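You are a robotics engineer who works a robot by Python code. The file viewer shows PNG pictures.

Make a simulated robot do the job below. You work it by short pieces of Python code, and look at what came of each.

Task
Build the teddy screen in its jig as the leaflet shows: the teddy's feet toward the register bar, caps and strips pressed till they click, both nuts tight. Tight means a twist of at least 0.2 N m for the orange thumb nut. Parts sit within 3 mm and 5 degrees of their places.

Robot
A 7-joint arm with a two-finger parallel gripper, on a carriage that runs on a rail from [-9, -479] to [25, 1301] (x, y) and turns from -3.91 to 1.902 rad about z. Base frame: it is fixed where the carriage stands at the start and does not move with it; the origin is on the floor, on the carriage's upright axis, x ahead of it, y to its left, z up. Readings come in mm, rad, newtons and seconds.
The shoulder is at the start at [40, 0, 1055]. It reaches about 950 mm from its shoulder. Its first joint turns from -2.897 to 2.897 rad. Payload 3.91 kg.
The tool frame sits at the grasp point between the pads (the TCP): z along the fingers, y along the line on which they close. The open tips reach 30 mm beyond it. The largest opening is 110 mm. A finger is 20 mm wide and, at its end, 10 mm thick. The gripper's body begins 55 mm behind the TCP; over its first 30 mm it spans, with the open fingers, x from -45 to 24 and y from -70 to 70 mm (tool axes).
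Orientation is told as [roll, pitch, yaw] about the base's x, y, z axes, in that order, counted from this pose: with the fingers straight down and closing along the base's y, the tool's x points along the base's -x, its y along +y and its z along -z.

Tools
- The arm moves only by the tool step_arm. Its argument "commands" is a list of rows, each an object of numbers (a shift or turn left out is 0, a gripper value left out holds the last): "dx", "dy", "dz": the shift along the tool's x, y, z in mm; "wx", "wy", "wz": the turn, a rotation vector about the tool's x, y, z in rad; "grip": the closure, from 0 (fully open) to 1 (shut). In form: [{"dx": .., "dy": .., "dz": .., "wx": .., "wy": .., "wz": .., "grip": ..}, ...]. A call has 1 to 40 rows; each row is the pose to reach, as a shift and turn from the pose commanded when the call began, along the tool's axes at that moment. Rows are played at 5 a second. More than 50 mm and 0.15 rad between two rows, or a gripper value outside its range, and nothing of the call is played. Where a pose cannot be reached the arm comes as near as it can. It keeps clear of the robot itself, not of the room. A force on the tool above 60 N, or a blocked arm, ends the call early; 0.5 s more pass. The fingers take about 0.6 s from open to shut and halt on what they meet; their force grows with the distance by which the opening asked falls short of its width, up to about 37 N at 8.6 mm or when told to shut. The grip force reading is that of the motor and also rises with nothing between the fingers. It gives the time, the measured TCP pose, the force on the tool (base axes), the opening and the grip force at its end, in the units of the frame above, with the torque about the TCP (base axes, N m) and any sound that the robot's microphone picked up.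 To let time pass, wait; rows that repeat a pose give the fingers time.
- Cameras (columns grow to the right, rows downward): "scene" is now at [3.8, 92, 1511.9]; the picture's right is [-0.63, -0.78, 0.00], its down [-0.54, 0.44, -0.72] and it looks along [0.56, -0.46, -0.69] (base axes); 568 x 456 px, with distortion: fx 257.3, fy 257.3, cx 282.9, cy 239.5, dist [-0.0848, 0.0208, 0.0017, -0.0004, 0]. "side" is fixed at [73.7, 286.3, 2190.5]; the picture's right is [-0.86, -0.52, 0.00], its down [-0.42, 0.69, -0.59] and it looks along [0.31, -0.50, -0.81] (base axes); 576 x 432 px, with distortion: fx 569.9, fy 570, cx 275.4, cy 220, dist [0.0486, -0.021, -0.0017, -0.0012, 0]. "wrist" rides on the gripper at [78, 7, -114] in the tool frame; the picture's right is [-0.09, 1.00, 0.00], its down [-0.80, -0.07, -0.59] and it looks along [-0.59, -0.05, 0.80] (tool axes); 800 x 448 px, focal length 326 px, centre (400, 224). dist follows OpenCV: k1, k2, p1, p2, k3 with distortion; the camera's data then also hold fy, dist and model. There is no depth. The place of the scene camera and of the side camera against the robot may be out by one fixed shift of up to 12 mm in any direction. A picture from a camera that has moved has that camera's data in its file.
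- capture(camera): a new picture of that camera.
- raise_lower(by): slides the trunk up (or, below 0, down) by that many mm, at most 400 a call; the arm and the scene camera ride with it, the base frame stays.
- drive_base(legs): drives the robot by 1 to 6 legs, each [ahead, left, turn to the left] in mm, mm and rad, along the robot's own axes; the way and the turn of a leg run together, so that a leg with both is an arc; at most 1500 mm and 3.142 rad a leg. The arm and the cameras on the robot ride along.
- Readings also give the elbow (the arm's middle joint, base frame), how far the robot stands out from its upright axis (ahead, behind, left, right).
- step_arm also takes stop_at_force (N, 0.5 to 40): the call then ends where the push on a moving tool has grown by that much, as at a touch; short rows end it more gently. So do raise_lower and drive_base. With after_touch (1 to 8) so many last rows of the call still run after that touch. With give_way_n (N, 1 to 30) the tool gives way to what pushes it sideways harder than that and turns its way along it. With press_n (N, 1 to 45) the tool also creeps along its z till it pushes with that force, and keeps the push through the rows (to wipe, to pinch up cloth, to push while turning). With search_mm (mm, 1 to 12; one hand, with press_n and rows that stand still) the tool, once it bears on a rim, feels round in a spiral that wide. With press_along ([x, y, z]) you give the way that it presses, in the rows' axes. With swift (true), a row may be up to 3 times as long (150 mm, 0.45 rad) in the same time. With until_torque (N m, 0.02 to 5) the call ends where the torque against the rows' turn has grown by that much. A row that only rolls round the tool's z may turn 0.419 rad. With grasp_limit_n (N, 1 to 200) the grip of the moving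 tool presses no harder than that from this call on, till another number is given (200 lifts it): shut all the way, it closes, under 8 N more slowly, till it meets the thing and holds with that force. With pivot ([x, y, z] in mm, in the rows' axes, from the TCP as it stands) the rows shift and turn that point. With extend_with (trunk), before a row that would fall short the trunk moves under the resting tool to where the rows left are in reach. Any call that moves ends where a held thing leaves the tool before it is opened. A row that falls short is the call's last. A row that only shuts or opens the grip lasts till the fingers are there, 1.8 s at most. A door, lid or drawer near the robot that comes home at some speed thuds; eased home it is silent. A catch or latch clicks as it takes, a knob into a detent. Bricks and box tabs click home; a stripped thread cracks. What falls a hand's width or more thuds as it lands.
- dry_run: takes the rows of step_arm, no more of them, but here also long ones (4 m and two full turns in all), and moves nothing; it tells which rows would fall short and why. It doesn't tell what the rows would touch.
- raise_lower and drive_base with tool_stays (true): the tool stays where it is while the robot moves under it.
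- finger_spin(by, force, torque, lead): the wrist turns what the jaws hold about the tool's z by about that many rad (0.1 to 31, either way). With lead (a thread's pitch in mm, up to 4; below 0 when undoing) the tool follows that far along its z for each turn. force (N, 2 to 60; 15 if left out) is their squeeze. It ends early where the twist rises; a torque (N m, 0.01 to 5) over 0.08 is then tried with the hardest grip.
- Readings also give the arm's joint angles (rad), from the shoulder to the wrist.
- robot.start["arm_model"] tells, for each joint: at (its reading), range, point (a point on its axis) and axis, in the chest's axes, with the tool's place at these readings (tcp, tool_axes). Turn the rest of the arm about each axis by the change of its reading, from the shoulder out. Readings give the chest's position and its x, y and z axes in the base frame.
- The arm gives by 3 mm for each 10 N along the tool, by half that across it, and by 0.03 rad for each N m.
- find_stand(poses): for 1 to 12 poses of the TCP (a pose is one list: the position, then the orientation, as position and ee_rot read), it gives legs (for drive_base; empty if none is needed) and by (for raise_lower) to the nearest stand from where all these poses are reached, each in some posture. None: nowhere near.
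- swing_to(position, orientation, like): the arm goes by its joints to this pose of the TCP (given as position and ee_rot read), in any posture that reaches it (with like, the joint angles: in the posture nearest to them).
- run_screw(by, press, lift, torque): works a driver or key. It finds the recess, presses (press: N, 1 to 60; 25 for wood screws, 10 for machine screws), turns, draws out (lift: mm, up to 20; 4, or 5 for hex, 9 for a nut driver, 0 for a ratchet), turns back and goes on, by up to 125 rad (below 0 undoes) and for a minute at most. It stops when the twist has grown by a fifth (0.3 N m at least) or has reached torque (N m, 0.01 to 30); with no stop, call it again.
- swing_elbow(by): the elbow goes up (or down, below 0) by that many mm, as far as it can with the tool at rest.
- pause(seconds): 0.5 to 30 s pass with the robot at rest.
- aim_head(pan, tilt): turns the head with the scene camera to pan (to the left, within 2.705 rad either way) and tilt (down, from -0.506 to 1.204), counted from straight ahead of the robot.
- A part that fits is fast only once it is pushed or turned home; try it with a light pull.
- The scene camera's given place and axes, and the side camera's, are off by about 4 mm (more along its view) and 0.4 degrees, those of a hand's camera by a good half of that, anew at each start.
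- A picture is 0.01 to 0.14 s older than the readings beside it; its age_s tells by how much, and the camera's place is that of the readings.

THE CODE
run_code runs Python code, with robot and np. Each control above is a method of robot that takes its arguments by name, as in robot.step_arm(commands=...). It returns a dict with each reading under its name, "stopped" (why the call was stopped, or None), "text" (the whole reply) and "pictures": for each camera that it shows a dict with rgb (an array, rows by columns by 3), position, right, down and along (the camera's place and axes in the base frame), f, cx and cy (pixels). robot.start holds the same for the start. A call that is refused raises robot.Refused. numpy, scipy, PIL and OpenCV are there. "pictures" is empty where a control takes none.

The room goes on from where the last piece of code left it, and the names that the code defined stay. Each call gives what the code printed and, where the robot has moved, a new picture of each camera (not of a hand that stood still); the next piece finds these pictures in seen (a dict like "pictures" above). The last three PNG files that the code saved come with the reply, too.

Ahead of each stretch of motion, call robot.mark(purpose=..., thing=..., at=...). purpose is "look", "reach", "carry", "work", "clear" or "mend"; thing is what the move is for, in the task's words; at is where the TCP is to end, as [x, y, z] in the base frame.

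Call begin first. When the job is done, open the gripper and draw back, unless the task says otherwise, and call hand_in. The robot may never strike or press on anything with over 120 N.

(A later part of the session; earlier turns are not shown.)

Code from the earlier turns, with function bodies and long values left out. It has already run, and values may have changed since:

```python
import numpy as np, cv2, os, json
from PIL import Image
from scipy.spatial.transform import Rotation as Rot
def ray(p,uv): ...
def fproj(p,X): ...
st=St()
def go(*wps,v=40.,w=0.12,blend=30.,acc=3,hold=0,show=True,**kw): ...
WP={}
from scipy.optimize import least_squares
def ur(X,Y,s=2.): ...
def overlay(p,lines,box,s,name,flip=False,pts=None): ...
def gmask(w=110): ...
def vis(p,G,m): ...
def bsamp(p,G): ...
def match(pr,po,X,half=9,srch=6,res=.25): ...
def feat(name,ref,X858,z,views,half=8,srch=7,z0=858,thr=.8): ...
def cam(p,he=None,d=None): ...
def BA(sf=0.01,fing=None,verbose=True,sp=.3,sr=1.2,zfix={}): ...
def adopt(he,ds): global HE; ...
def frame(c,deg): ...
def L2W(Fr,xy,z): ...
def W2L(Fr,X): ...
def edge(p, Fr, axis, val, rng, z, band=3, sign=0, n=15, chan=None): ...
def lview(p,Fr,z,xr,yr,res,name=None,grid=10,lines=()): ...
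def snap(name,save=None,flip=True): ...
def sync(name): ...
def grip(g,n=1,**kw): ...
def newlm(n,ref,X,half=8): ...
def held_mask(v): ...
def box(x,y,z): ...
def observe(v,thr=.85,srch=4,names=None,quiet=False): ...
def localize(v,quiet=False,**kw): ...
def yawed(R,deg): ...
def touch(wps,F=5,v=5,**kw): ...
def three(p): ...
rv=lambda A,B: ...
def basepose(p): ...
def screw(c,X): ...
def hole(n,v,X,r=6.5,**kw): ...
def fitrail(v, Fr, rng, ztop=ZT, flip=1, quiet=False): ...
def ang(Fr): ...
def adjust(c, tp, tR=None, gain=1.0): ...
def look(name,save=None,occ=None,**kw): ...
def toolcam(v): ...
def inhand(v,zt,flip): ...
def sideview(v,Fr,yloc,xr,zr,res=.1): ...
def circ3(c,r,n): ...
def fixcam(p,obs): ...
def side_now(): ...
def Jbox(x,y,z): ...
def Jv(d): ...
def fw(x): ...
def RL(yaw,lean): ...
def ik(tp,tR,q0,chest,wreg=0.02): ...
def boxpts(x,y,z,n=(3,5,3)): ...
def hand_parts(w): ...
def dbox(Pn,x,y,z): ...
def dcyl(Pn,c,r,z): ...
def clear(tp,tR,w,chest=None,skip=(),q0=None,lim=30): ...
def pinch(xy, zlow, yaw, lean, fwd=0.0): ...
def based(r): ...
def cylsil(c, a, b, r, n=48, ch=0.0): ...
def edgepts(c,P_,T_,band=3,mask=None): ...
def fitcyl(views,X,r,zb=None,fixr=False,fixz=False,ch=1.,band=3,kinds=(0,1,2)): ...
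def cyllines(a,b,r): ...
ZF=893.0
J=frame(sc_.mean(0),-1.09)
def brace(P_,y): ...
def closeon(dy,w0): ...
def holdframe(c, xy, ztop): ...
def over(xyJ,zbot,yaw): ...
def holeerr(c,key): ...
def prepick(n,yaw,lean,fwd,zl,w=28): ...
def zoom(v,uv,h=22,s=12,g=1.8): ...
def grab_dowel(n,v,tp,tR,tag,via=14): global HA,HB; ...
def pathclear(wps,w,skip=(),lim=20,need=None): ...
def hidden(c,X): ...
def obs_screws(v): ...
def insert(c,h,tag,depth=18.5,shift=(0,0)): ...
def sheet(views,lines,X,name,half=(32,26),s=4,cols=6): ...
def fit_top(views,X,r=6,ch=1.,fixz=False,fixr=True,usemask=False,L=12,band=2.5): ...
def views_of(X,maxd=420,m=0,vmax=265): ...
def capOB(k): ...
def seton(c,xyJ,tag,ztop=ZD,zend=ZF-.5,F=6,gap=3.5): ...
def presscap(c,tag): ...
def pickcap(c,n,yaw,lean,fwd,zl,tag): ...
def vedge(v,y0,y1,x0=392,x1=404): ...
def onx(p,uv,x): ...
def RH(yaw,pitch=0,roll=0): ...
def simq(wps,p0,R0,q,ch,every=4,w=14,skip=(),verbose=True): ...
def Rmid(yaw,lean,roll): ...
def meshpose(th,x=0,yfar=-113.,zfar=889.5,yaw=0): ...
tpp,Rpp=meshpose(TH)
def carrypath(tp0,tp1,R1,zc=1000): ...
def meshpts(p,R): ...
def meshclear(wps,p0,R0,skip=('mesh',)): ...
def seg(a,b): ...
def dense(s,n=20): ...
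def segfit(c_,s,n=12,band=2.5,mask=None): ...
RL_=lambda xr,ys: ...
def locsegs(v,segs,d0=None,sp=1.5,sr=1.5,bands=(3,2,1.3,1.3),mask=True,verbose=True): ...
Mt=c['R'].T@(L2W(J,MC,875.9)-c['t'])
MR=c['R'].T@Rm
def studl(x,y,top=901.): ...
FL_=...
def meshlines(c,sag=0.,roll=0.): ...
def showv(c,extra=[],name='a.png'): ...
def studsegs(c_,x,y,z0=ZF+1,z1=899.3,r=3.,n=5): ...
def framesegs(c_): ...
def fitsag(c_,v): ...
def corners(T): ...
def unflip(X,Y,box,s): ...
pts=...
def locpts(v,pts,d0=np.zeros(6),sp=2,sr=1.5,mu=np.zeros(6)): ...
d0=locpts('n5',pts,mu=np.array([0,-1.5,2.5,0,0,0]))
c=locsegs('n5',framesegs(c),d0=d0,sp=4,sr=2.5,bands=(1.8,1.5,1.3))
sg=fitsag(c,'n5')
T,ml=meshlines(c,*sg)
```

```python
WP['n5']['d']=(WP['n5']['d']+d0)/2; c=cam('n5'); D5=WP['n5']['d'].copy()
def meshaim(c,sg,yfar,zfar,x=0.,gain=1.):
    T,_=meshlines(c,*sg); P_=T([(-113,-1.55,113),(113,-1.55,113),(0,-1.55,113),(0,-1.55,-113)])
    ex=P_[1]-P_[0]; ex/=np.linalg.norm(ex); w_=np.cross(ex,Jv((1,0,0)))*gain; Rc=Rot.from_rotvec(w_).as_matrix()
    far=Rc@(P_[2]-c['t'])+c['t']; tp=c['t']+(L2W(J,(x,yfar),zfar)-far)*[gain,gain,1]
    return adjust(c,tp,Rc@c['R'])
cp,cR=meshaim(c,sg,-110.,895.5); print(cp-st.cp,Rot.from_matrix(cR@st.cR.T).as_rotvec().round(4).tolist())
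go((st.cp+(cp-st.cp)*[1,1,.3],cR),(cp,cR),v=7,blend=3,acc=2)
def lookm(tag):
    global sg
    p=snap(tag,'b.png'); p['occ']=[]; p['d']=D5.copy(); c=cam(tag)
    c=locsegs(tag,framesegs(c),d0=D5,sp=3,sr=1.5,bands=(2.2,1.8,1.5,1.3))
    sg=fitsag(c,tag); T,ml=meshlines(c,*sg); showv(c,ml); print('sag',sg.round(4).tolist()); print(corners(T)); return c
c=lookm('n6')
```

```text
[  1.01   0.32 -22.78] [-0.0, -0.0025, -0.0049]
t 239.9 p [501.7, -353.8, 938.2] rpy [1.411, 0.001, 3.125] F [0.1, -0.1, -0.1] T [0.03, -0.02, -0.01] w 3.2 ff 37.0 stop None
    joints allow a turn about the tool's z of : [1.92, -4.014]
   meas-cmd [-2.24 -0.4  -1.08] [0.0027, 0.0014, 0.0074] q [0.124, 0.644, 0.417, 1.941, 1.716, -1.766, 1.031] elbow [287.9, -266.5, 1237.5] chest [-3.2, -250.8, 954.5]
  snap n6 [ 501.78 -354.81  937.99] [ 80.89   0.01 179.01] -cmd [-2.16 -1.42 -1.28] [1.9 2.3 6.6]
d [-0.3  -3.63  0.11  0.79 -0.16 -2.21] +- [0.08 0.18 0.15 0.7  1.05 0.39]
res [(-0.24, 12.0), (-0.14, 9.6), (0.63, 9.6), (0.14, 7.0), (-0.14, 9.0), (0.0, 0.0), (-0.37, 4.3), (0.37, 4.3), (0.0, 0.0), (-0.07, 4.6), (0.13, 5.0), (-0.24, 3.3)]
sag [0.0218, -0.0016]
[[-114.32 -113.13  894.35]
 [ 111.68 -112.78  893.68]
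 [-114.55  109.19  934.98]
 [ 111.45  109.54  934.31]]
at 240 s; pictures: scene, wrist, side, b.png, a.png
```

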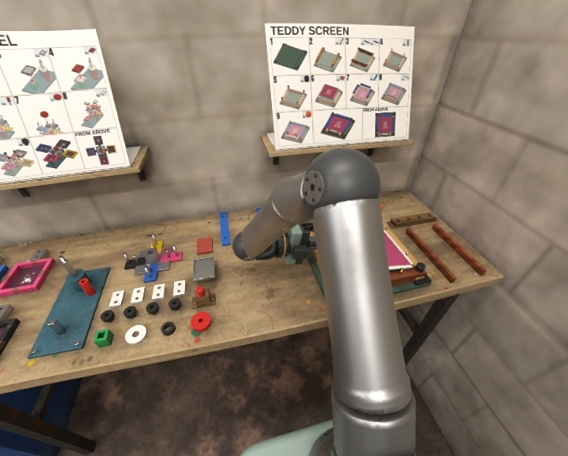

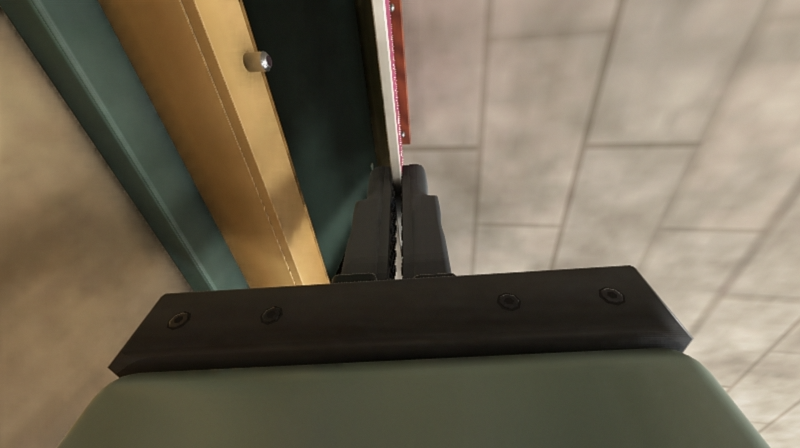

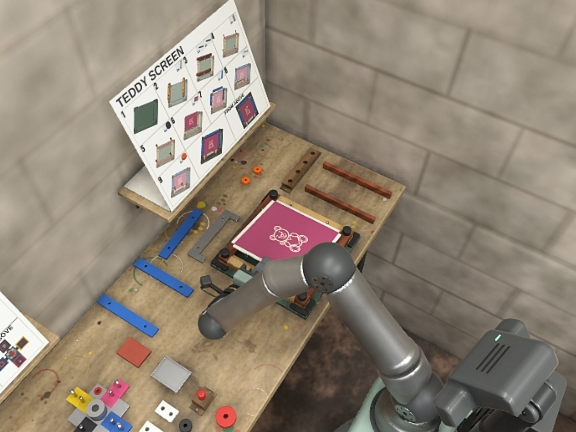

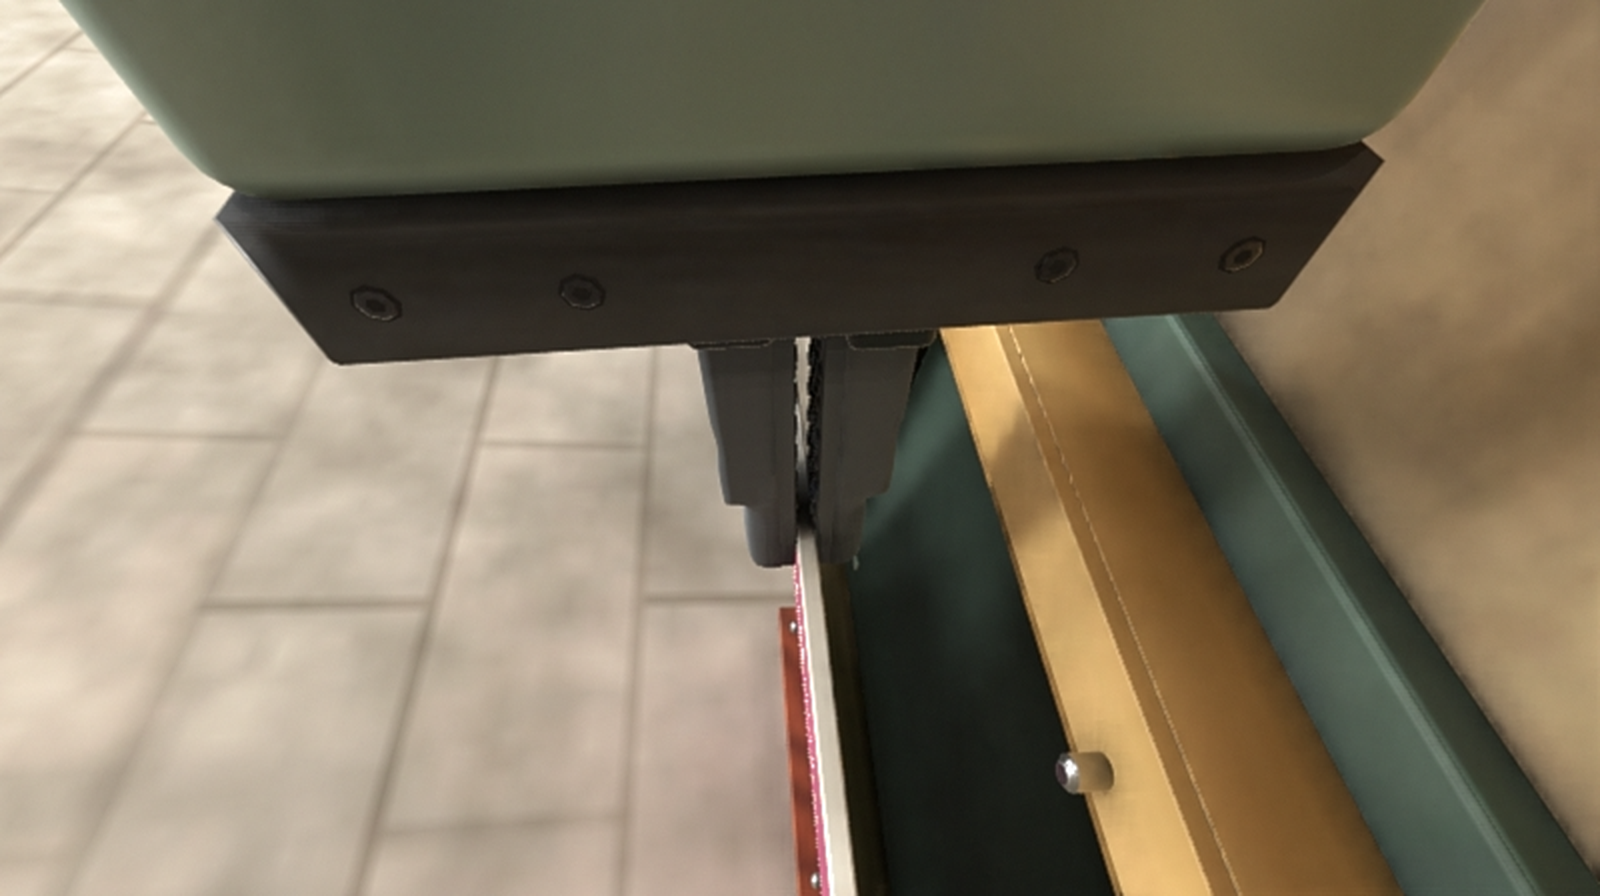

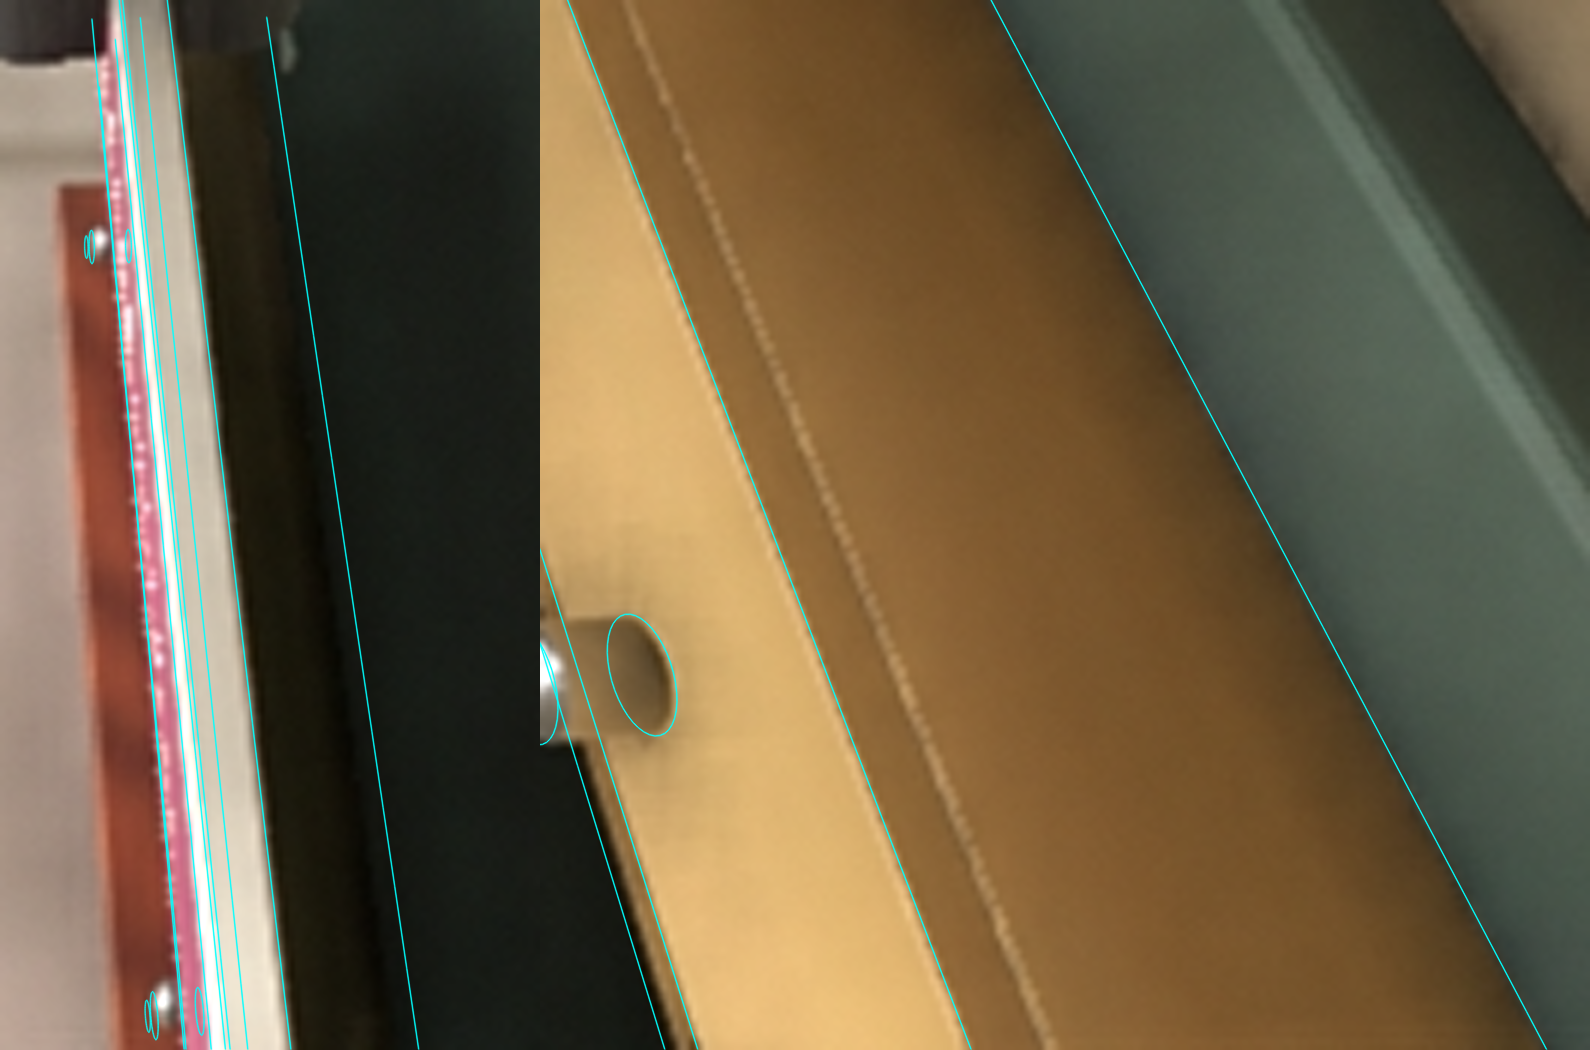

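```python
def blob(v,uv,h=3):
    g=WP[v]['rgb'].astype(float).min(2); u,w_=int(round(uv[0])),int(round(uv[1])); w0=max(w_-h,0); s_=g[w0:w_+h+1,u-h:u+h+1]; k=np.unravel_index(s_.argmax(),s_.shape); u,w_=u-h+k[1],w0+k[0]
    s_=g[w_-1:w_+2,u-1:u+2]; s_=np.clip(s_-s_.max()*.5,0,None); yy,xx=np.mgrid[-1:2,-1:2]; return np.array([u+(s_*xx).sum()/s_.sum(),w_+(s_*yy).sum()/s_.sum()])
c5=cam('n5'); n_=Jv((0,1,0))
def ony(c_,uv,y):
    v=ray(c_,np.array(uv,float)[None])[0]; p0=L2W(J,(0,y),0); return c_['position']+v*((p0-c_['position'])@n_)/(v@n_)
HL=[ony(c5,blob('n5',unflip(215,238,(330,0,420,175),6)),-118),ony(c5,blob('n5',unflip(305,985,(330,0,420,175),6)),-118)]
print([ (W2L(J,X),X[2]) for X in HL])
WALL=[ony(c5,ur(*q),-417) for q in [(453,603),(497,445),(665,598),(668,447),(303,438),(232,605)]]
def track(v0,v,X,half=9,srch=6):
    a=cam(v0); b=cam(v); g=np.arange(-half,half+1); uv0=fproj(a,X)[0]; U=np.stack(np.meshgrid(g,g),-1)+uv0
    g2=np.arange(-half-srch,half+srch+1); U2=np.stack(np.meshgrid(g2,g2),-1)+uv0
    ry=ray(a,U2.reshape(-1,2)); P_=a['position']+ry*(((X-a['position'])@n_)/(ry@n_))[:,None]; V=fproj(b,P_).reshape(U2.shape).astype(np.float32)
    G=lambda q:cv2.GaussianBlur(q['rgb'].astype(np.float32).mean(2),(0,0),.8)
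    A=cv2.remap(G(a),*U.astype(np.float32).transpose(2,0,1),cv2.INTER_CUBIC); B=cv2.remap(G(b),V[...,0],V[...,1],cv2.INTER_CUBIC)
    m=cv2.matchTemplate(B,A,cv2.TM_CCOEFF_NORMED); k=np.unravel_index(m.argmax(),m.shape)
    if min(k)==0 or max(k)==2*srch: return None
    sub=lambda a_,b_,c_:.5*(a_-c_)/(a_-2*b_+c_)
    o=np.array([k[1]-srch+sub(*m[k[0],k[1]-1:k[1]+2]),k[0]-srch+sub(*m[k[0]-1:k[0]+2,k[1]])])
    return fproj(b,X)[0]+o,m.max()
def lookm(tag,new=True):
    global sg
    if new: p=snap(tag,'b.png'); p['occ']=[]
    WP[tag]['d']=D5.copy(); c=cam(tag); pts=[]
    for X in WALL:
        t=track('n5',tag,X)
        if t is not None and t[1]>.85: pts.append((X,t[0],.3))
    for X in HL:
        uv=fproj(c,X)[0]
        if uv[1]>2.5: pts.append((X,blob(tag,uv+[0,0],2),.4))
    d=D5.copy()
    for band in (2.5,1.6,1.3):
        c=cam(tag,None,d); E=[segfit(c,s,n,band,held_mask(tag)) for s,n in framesegs(c)[:2]+framesegs(c)[3:4]+studsegs(c,60,120,z1=897)]
        def f(y):
            cy=cam(tag,None,y)
            return np.concatenate([((fproj(cy,P_)-e)*nr).sum(1)*w/.3*np.sqrt(4/len(w)) for P_,e,nr,w in E]+[(fproj(cy,X)[0]-uv)/s for X,uv,s in pts]+[(y-D5)/np.array([.6]*3+[1.]*3)])
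        s_=least_squares(f,d,loss='soft_l1'); d=s_.x
    WP[tag]['d']=d; c=cam(tag); print('d-D5',d-D5,len(pts),[np.round(fproj(c,X)[0]-uv,1).tolist() for X,uv,s in pts])
    sg=fitsag(c,tag); T,ml=meshlines(c,*sg); showv(c,ml); print('sag',sg.round(4).tolist()); print(corners(T)); return c
c=lookm('n5',False); D5=WP['n5']['d'].copy(); c=lookm('n6',False)
```

```text
[(array([ -59.99, -118.  ]), np.float64(900.6864860315346)), (array([  59.38, -118.  ]), np.float64(900.4561573791568))]
d-D5 [-0.23 -1.22 -1.42 -2.75  0.12 -0.23] 8 [[0.1, -0.0], [0.0, 0.0], [-0.0, 0.1], [-0.0, 0.1], [-0.0, -0.1], [0.0, -0.1], [0.4, 0.2], [0.4, -0.3]]
sag [0.0236, -0.0003]
[[-113.22 -112.21  917.79]
 [ 112.78 -111.15  917.21]
 [-114.16  110.2   957.87]
 [ 111.84  111.27  957.28]]
d-D5 [ 0.23 -0.59 -0.12 -0.78  0.02  0.02] 8 [[0.1, 0.1], [0.1, 0.3], [-0.0, 0.0], [0.1, 0.0], [0.0, -0.1], [-0.3, -0.2], [0.6, 0.0], [0.3, -0.6]]
sag [0.0218, -0.0016]
[[-113.59 -113.48  895.58]
 [ 112.41 -112.47  895.07]
 [-114.49  109.06  934.95]
 [ 111.5   110.07  934.43]]
at 240 s; pictures: a.png
```

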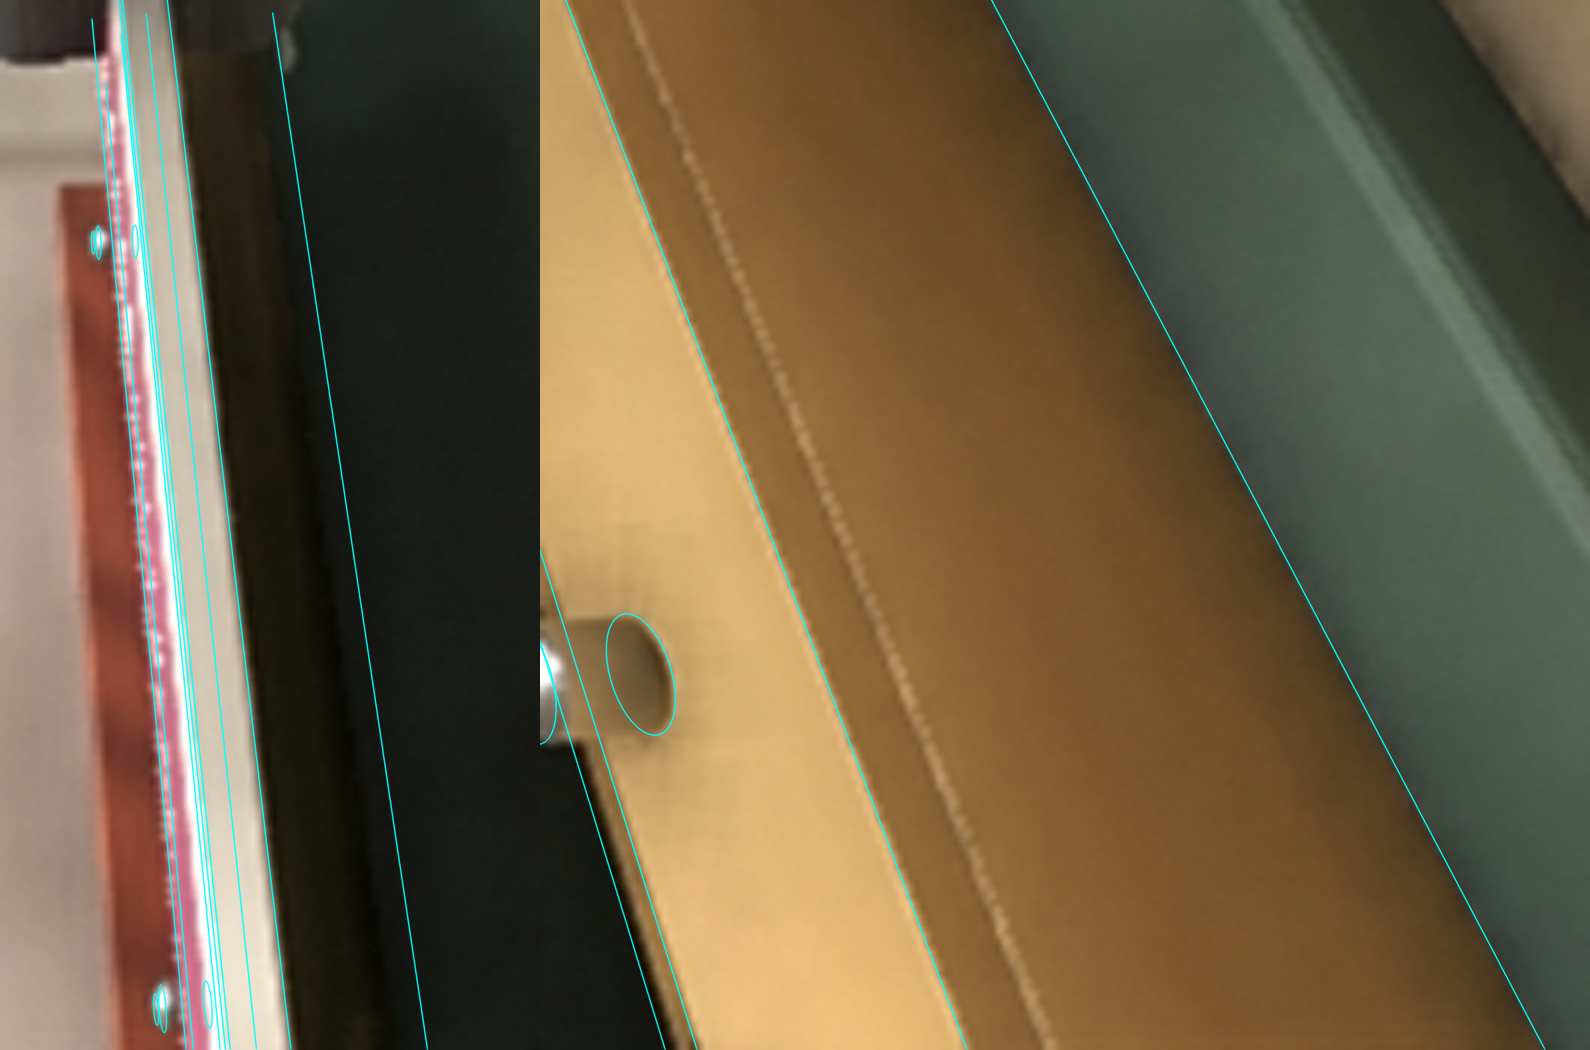

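```python
cp,cR=meshaim(c,sg,-110.5,894.6); print(cp-st.cp,Rot.from_matrix(cR@st.cR.T).as_rotvec().round(4).tolist())
go((cp,cR),v=3,blend=3,acc=1)
c=lookm('n7')
```

```text
[ 1.58  2.45 -0.73] [-0.0, -0.0023, -0.0045]
t 240.5 p [504.3, -351.7, 938.9] rpy [1.411, 0.009, 3.117] F [0.1, 0.5, -0.2] T [0.08, 0.01, 0.02] w 3.2 ff 36.6 stop None
    joints allow a turn about the tool's z of : [1.92, -4.014]
   meas-cmd [-1.22 -0.75  0.35] [0.0026, -0.0043, 0.0039] q [0.117, 0.649, 0.417, 1.927, 1.723, -1.773, 1.037] elbow [292.8, -266.1, 1237.9] chest [-3.2, -250.7, 954.5]
  snap n7 [ 504.28 -351.55  938.23] [ 80.83   0.49 178.59] -cmd [-1.25 -0.6  -0.33] [ 2.8 -3.8  3.9]
d-D5 [-0.2  -0.66  0.35 -0.95 -0.03 -0.8 ] 8 [[0.0, 0.2], [-0.1, 0.4], [0.0, 0.1], [-0.0, 0.1], [0.2, -0.3], [-0.0, -0.1], [0.5, 0.0], [0.1, -0.4]]
sag [0.0215, -0.0021]
[[-113.08 -109.33  895.23]
 [ 112.91 -110.11  896.53]
 [-112.55  113.19  934.73]
 [ 113.45  112.42  936.03]]
at 241 s; pictures: scene, wrist, side, b.png, a.png
```

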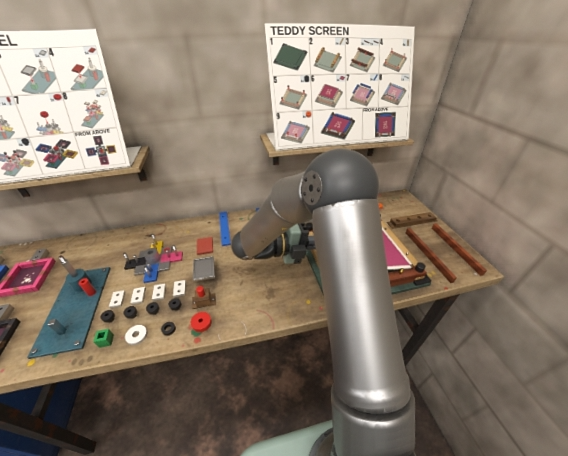

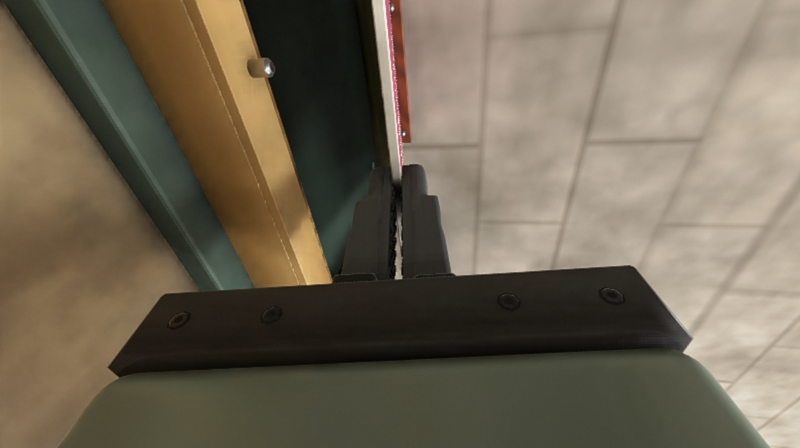

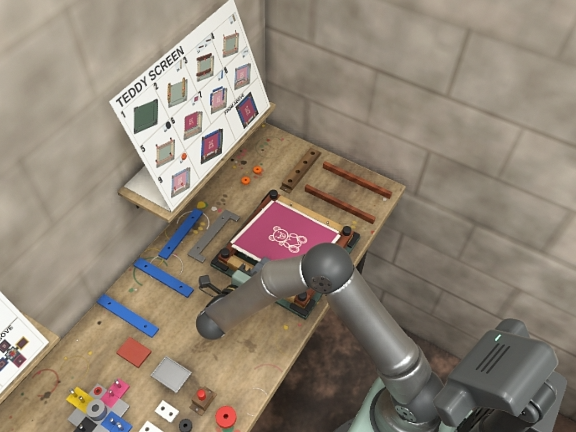

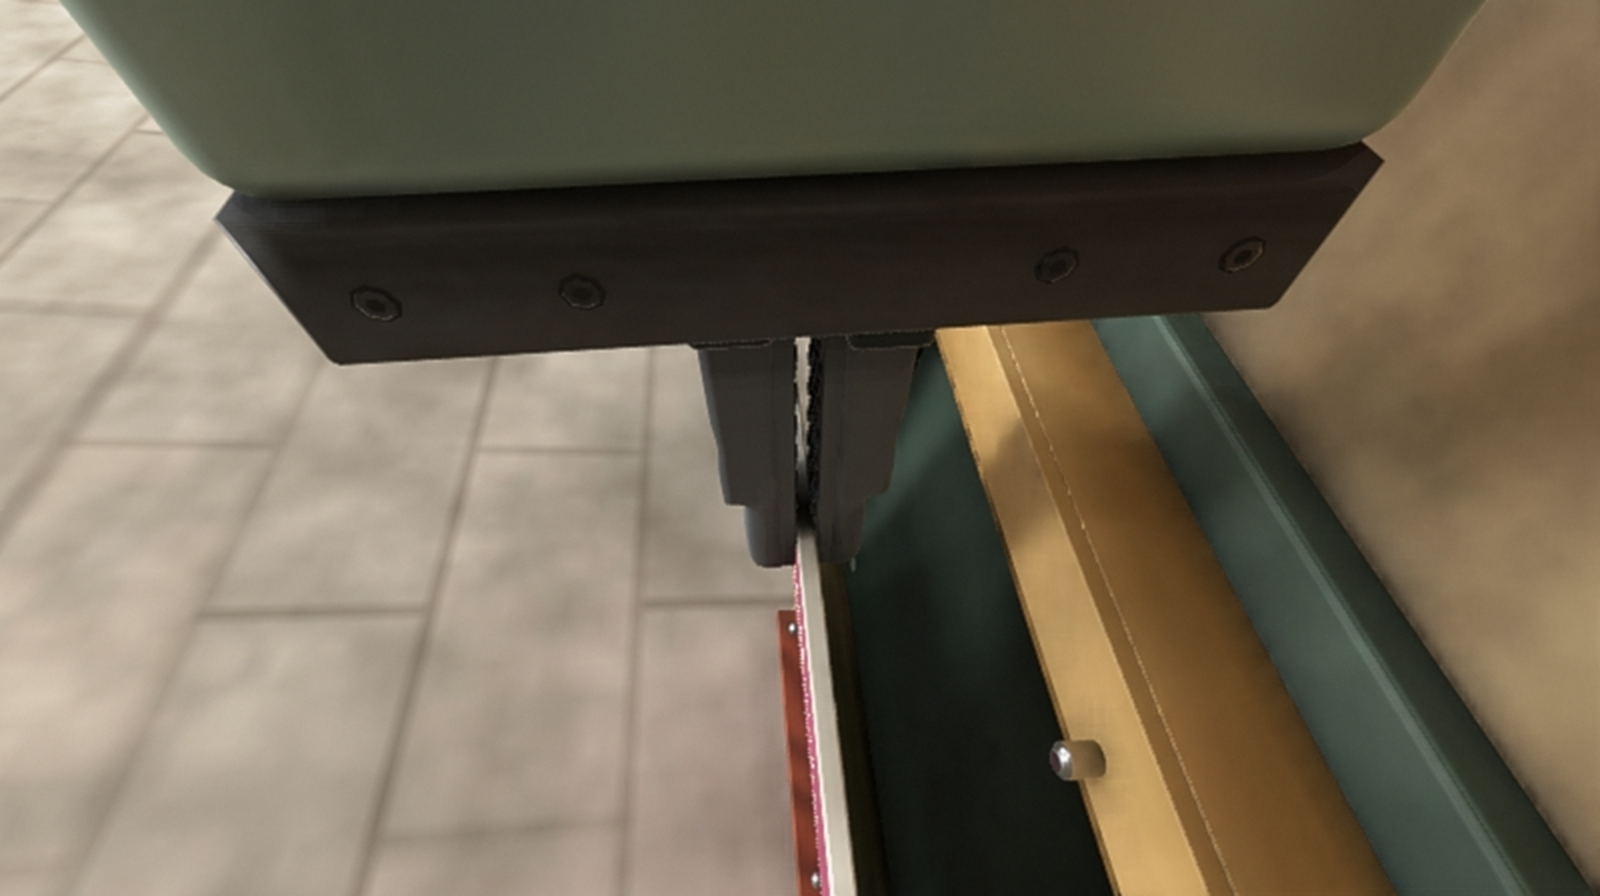

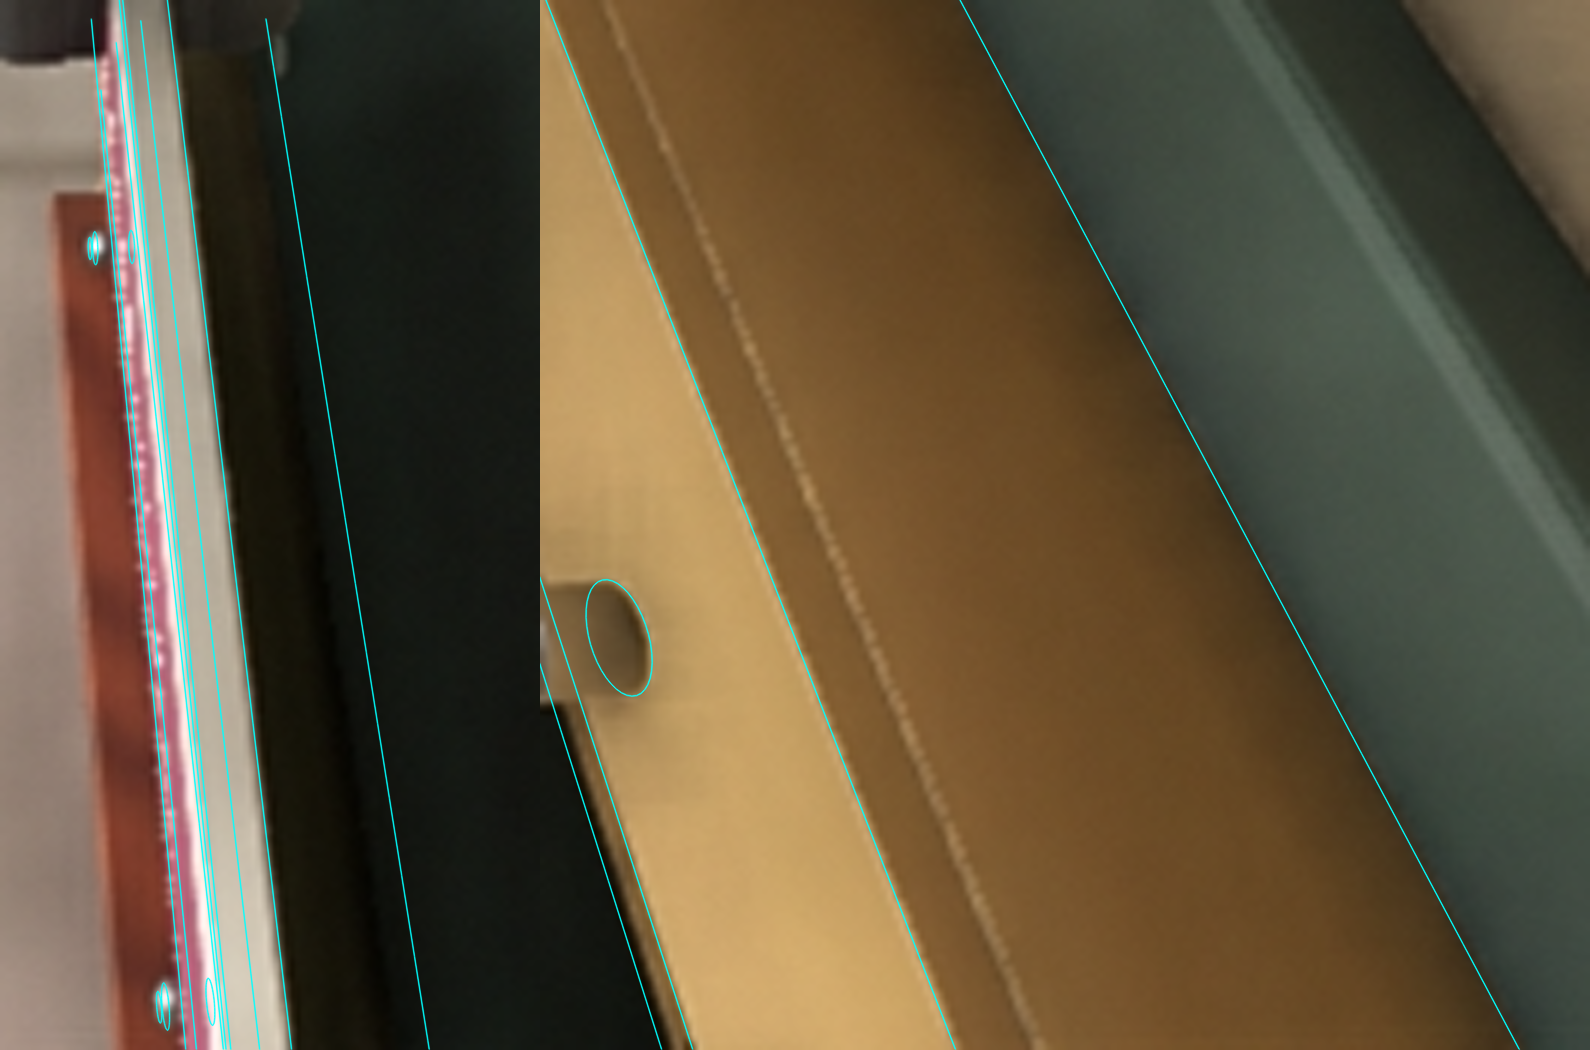

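```python
touch([(st.cp+[0,0,-9.5],None)],F=3,v=3)
c=lookm('n8')
```

```text
t 241.8 p [504.1, -352.9, 929.1] rpy [1.417, 0.006, 3.116] F [0.2, 1.0, 0.1] T [-0.17, 0.1, 0.04] w 3.2 ff 37.0 stop None
    joints allow a turn about the tool's z of : [1.92, -4.014]
  snap n8 [ 503.85 -353.08  928.6 ] [ 81.22   0.29 178.5 ] -cmd [-1.67 -2.14 -0.45] [-3.8 -0.3  2.3]
d-D5 [-0.06 -0.26  0.87 -0.18 -0.46 -0.07] 8 [[0.0, 0.1], [0.1, 0.3], [-0.1, 0.0], [-0.0, 0.1], [-0.0, -0.1], [-0.1, -0.1], [0.8, -0.2], [0.4, -0.7]]
sag [0.012, -0.0038]
[[-113.71 -111.01  890.07]
 [ 112.29 -111.93  890.3 ]
 [-112.83  112.09  926.14]
 [ 113.16  111.17  926.37]]
at 242 s; pictures: scene, wrist, side, b.png, a.png
```

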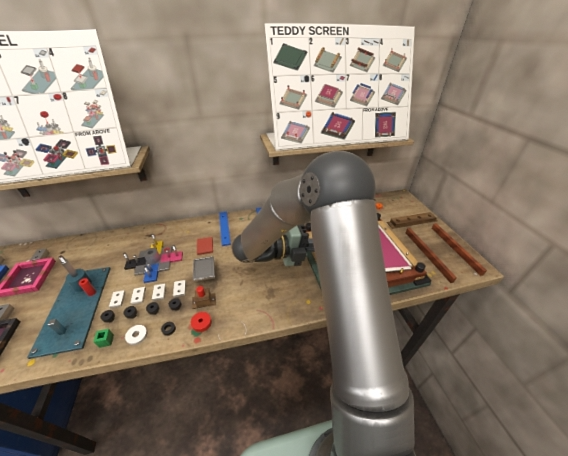

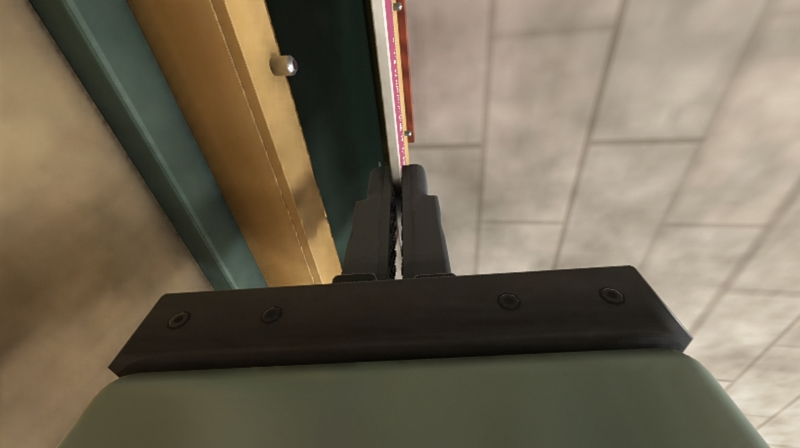

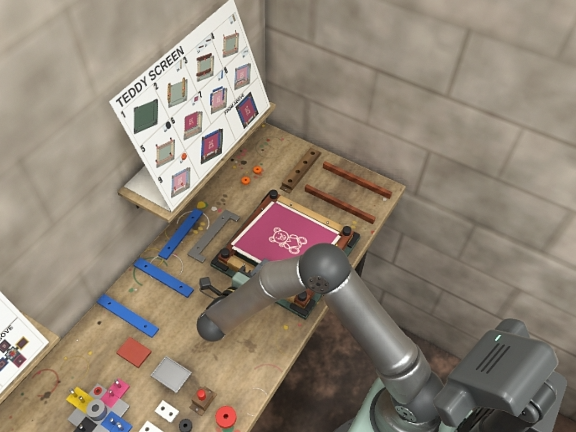

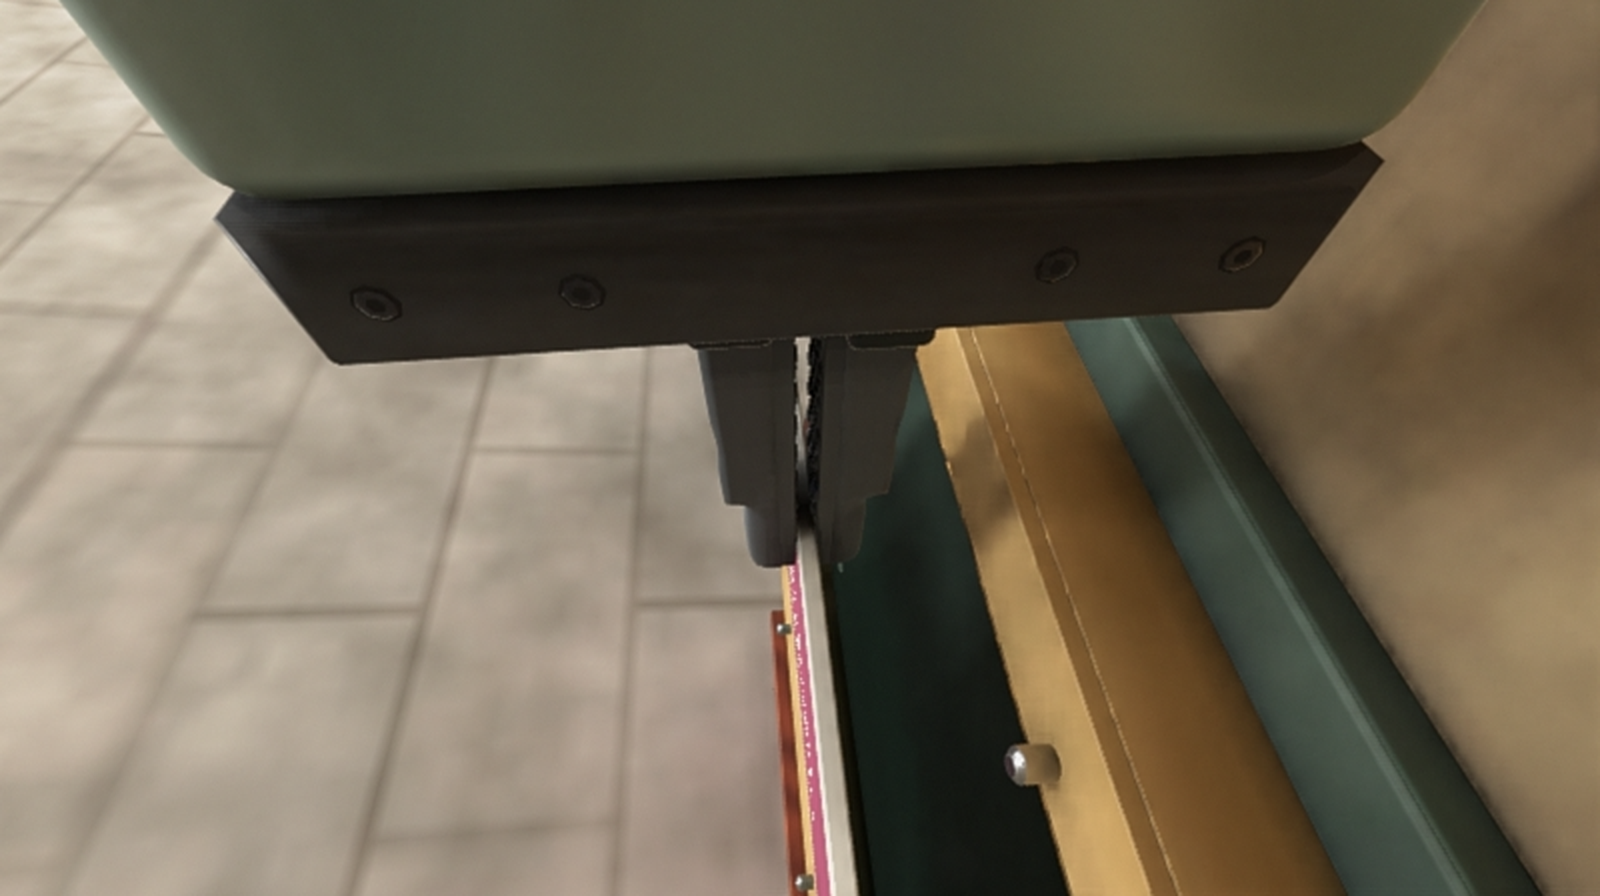

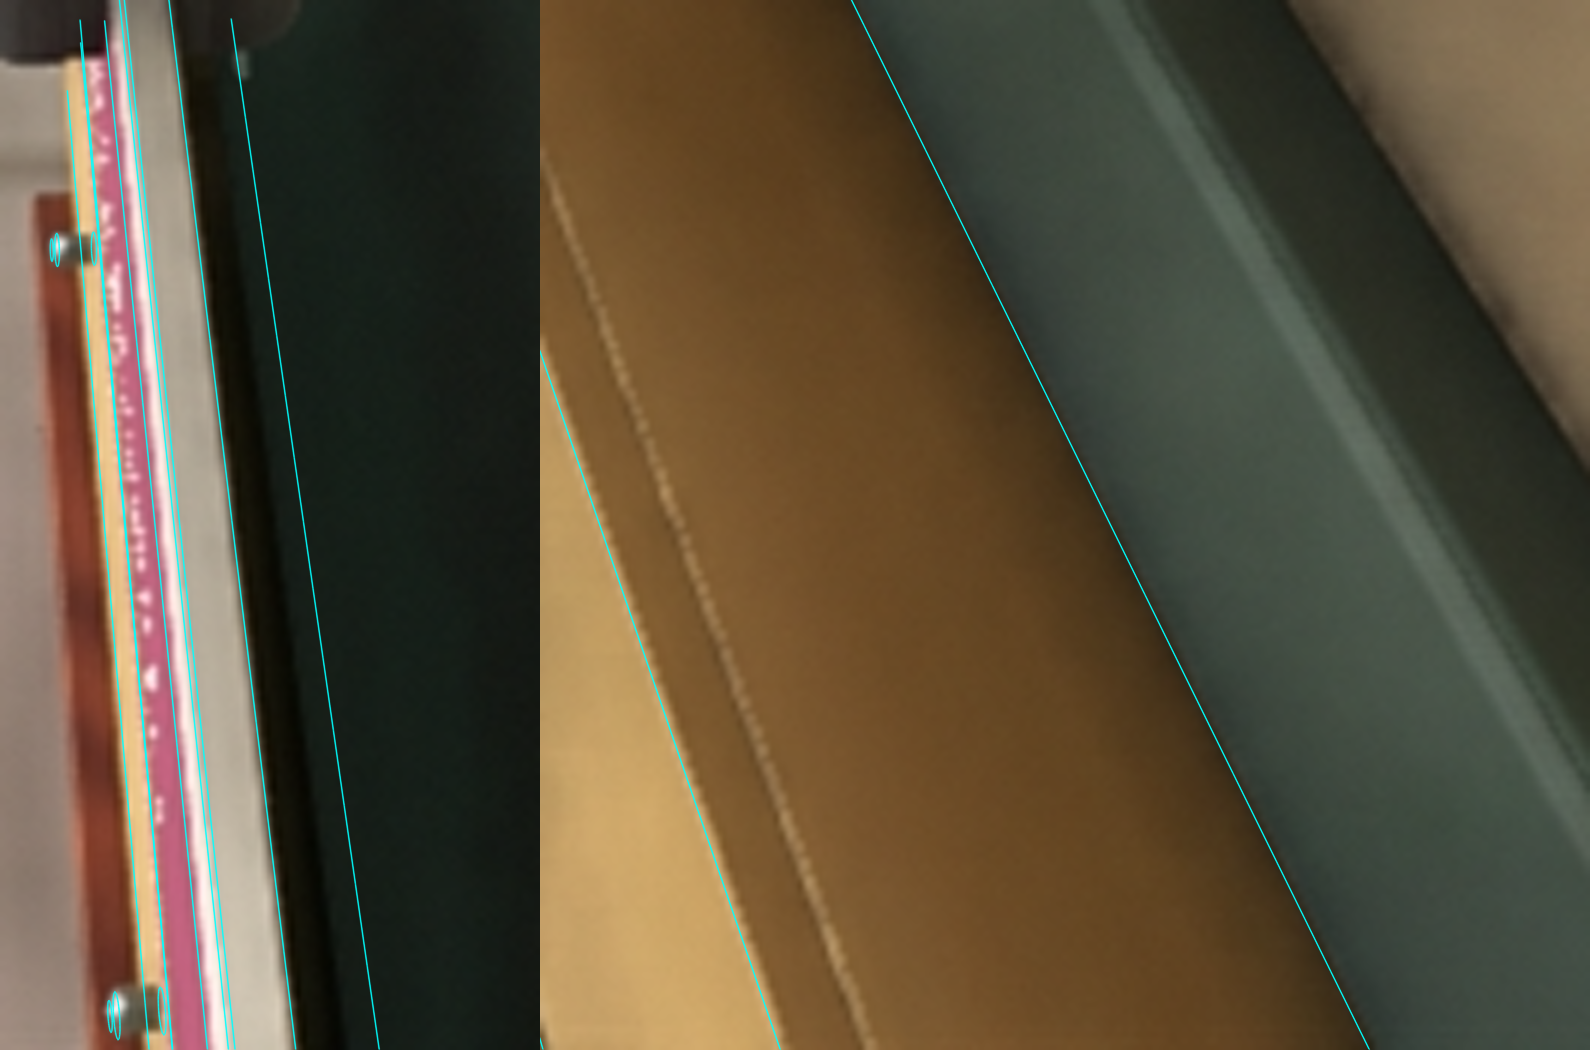

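```python
touch([(st.cp+Jv((0.3,-4.0,0))+[0,0,.6],None)],F=3.5,v=1.5)
c=lookm('n9')
```

```text
t 242.8 p [504.0, -354.4, 930.6] rpy [1.417, 0.006, 3.118] F [0.2, 0.8, 0.5] T [0.0, 0.05, 0.01] w 3.2 ff 36.7 stop None
    joints allow a turn about the tool's z of : [1.92, -4.014]
  snap n9 [ 504.73 -355.13  929.76] [ 81.14   0.31 178.64] -cmd [-1.02 -0.18  0.1 ] [-2.5 -0.5  4.6]
d-D5 [-0.85 -1.54 -0.69 -1.1   0.34 -0.27] 8 [[0.0, -0.2], [0.1, 0.1], [-0.1, 0.1], [0.0, 0.2], [0.1, -0.2], [-0.0, -0.0], [0.5, 0.3], [0.1, -0.6]]
sag [0.0098, -0.0041]
[[-113.1  -114.64  890.13]
 [ 112.9  -115.08  890.18]
 [-112.67  108.52  925.8 ]
 [ 113.33  108.08  925.84]]
at 243 s; pictures: scene, wrist, side, b.png, a.png
```

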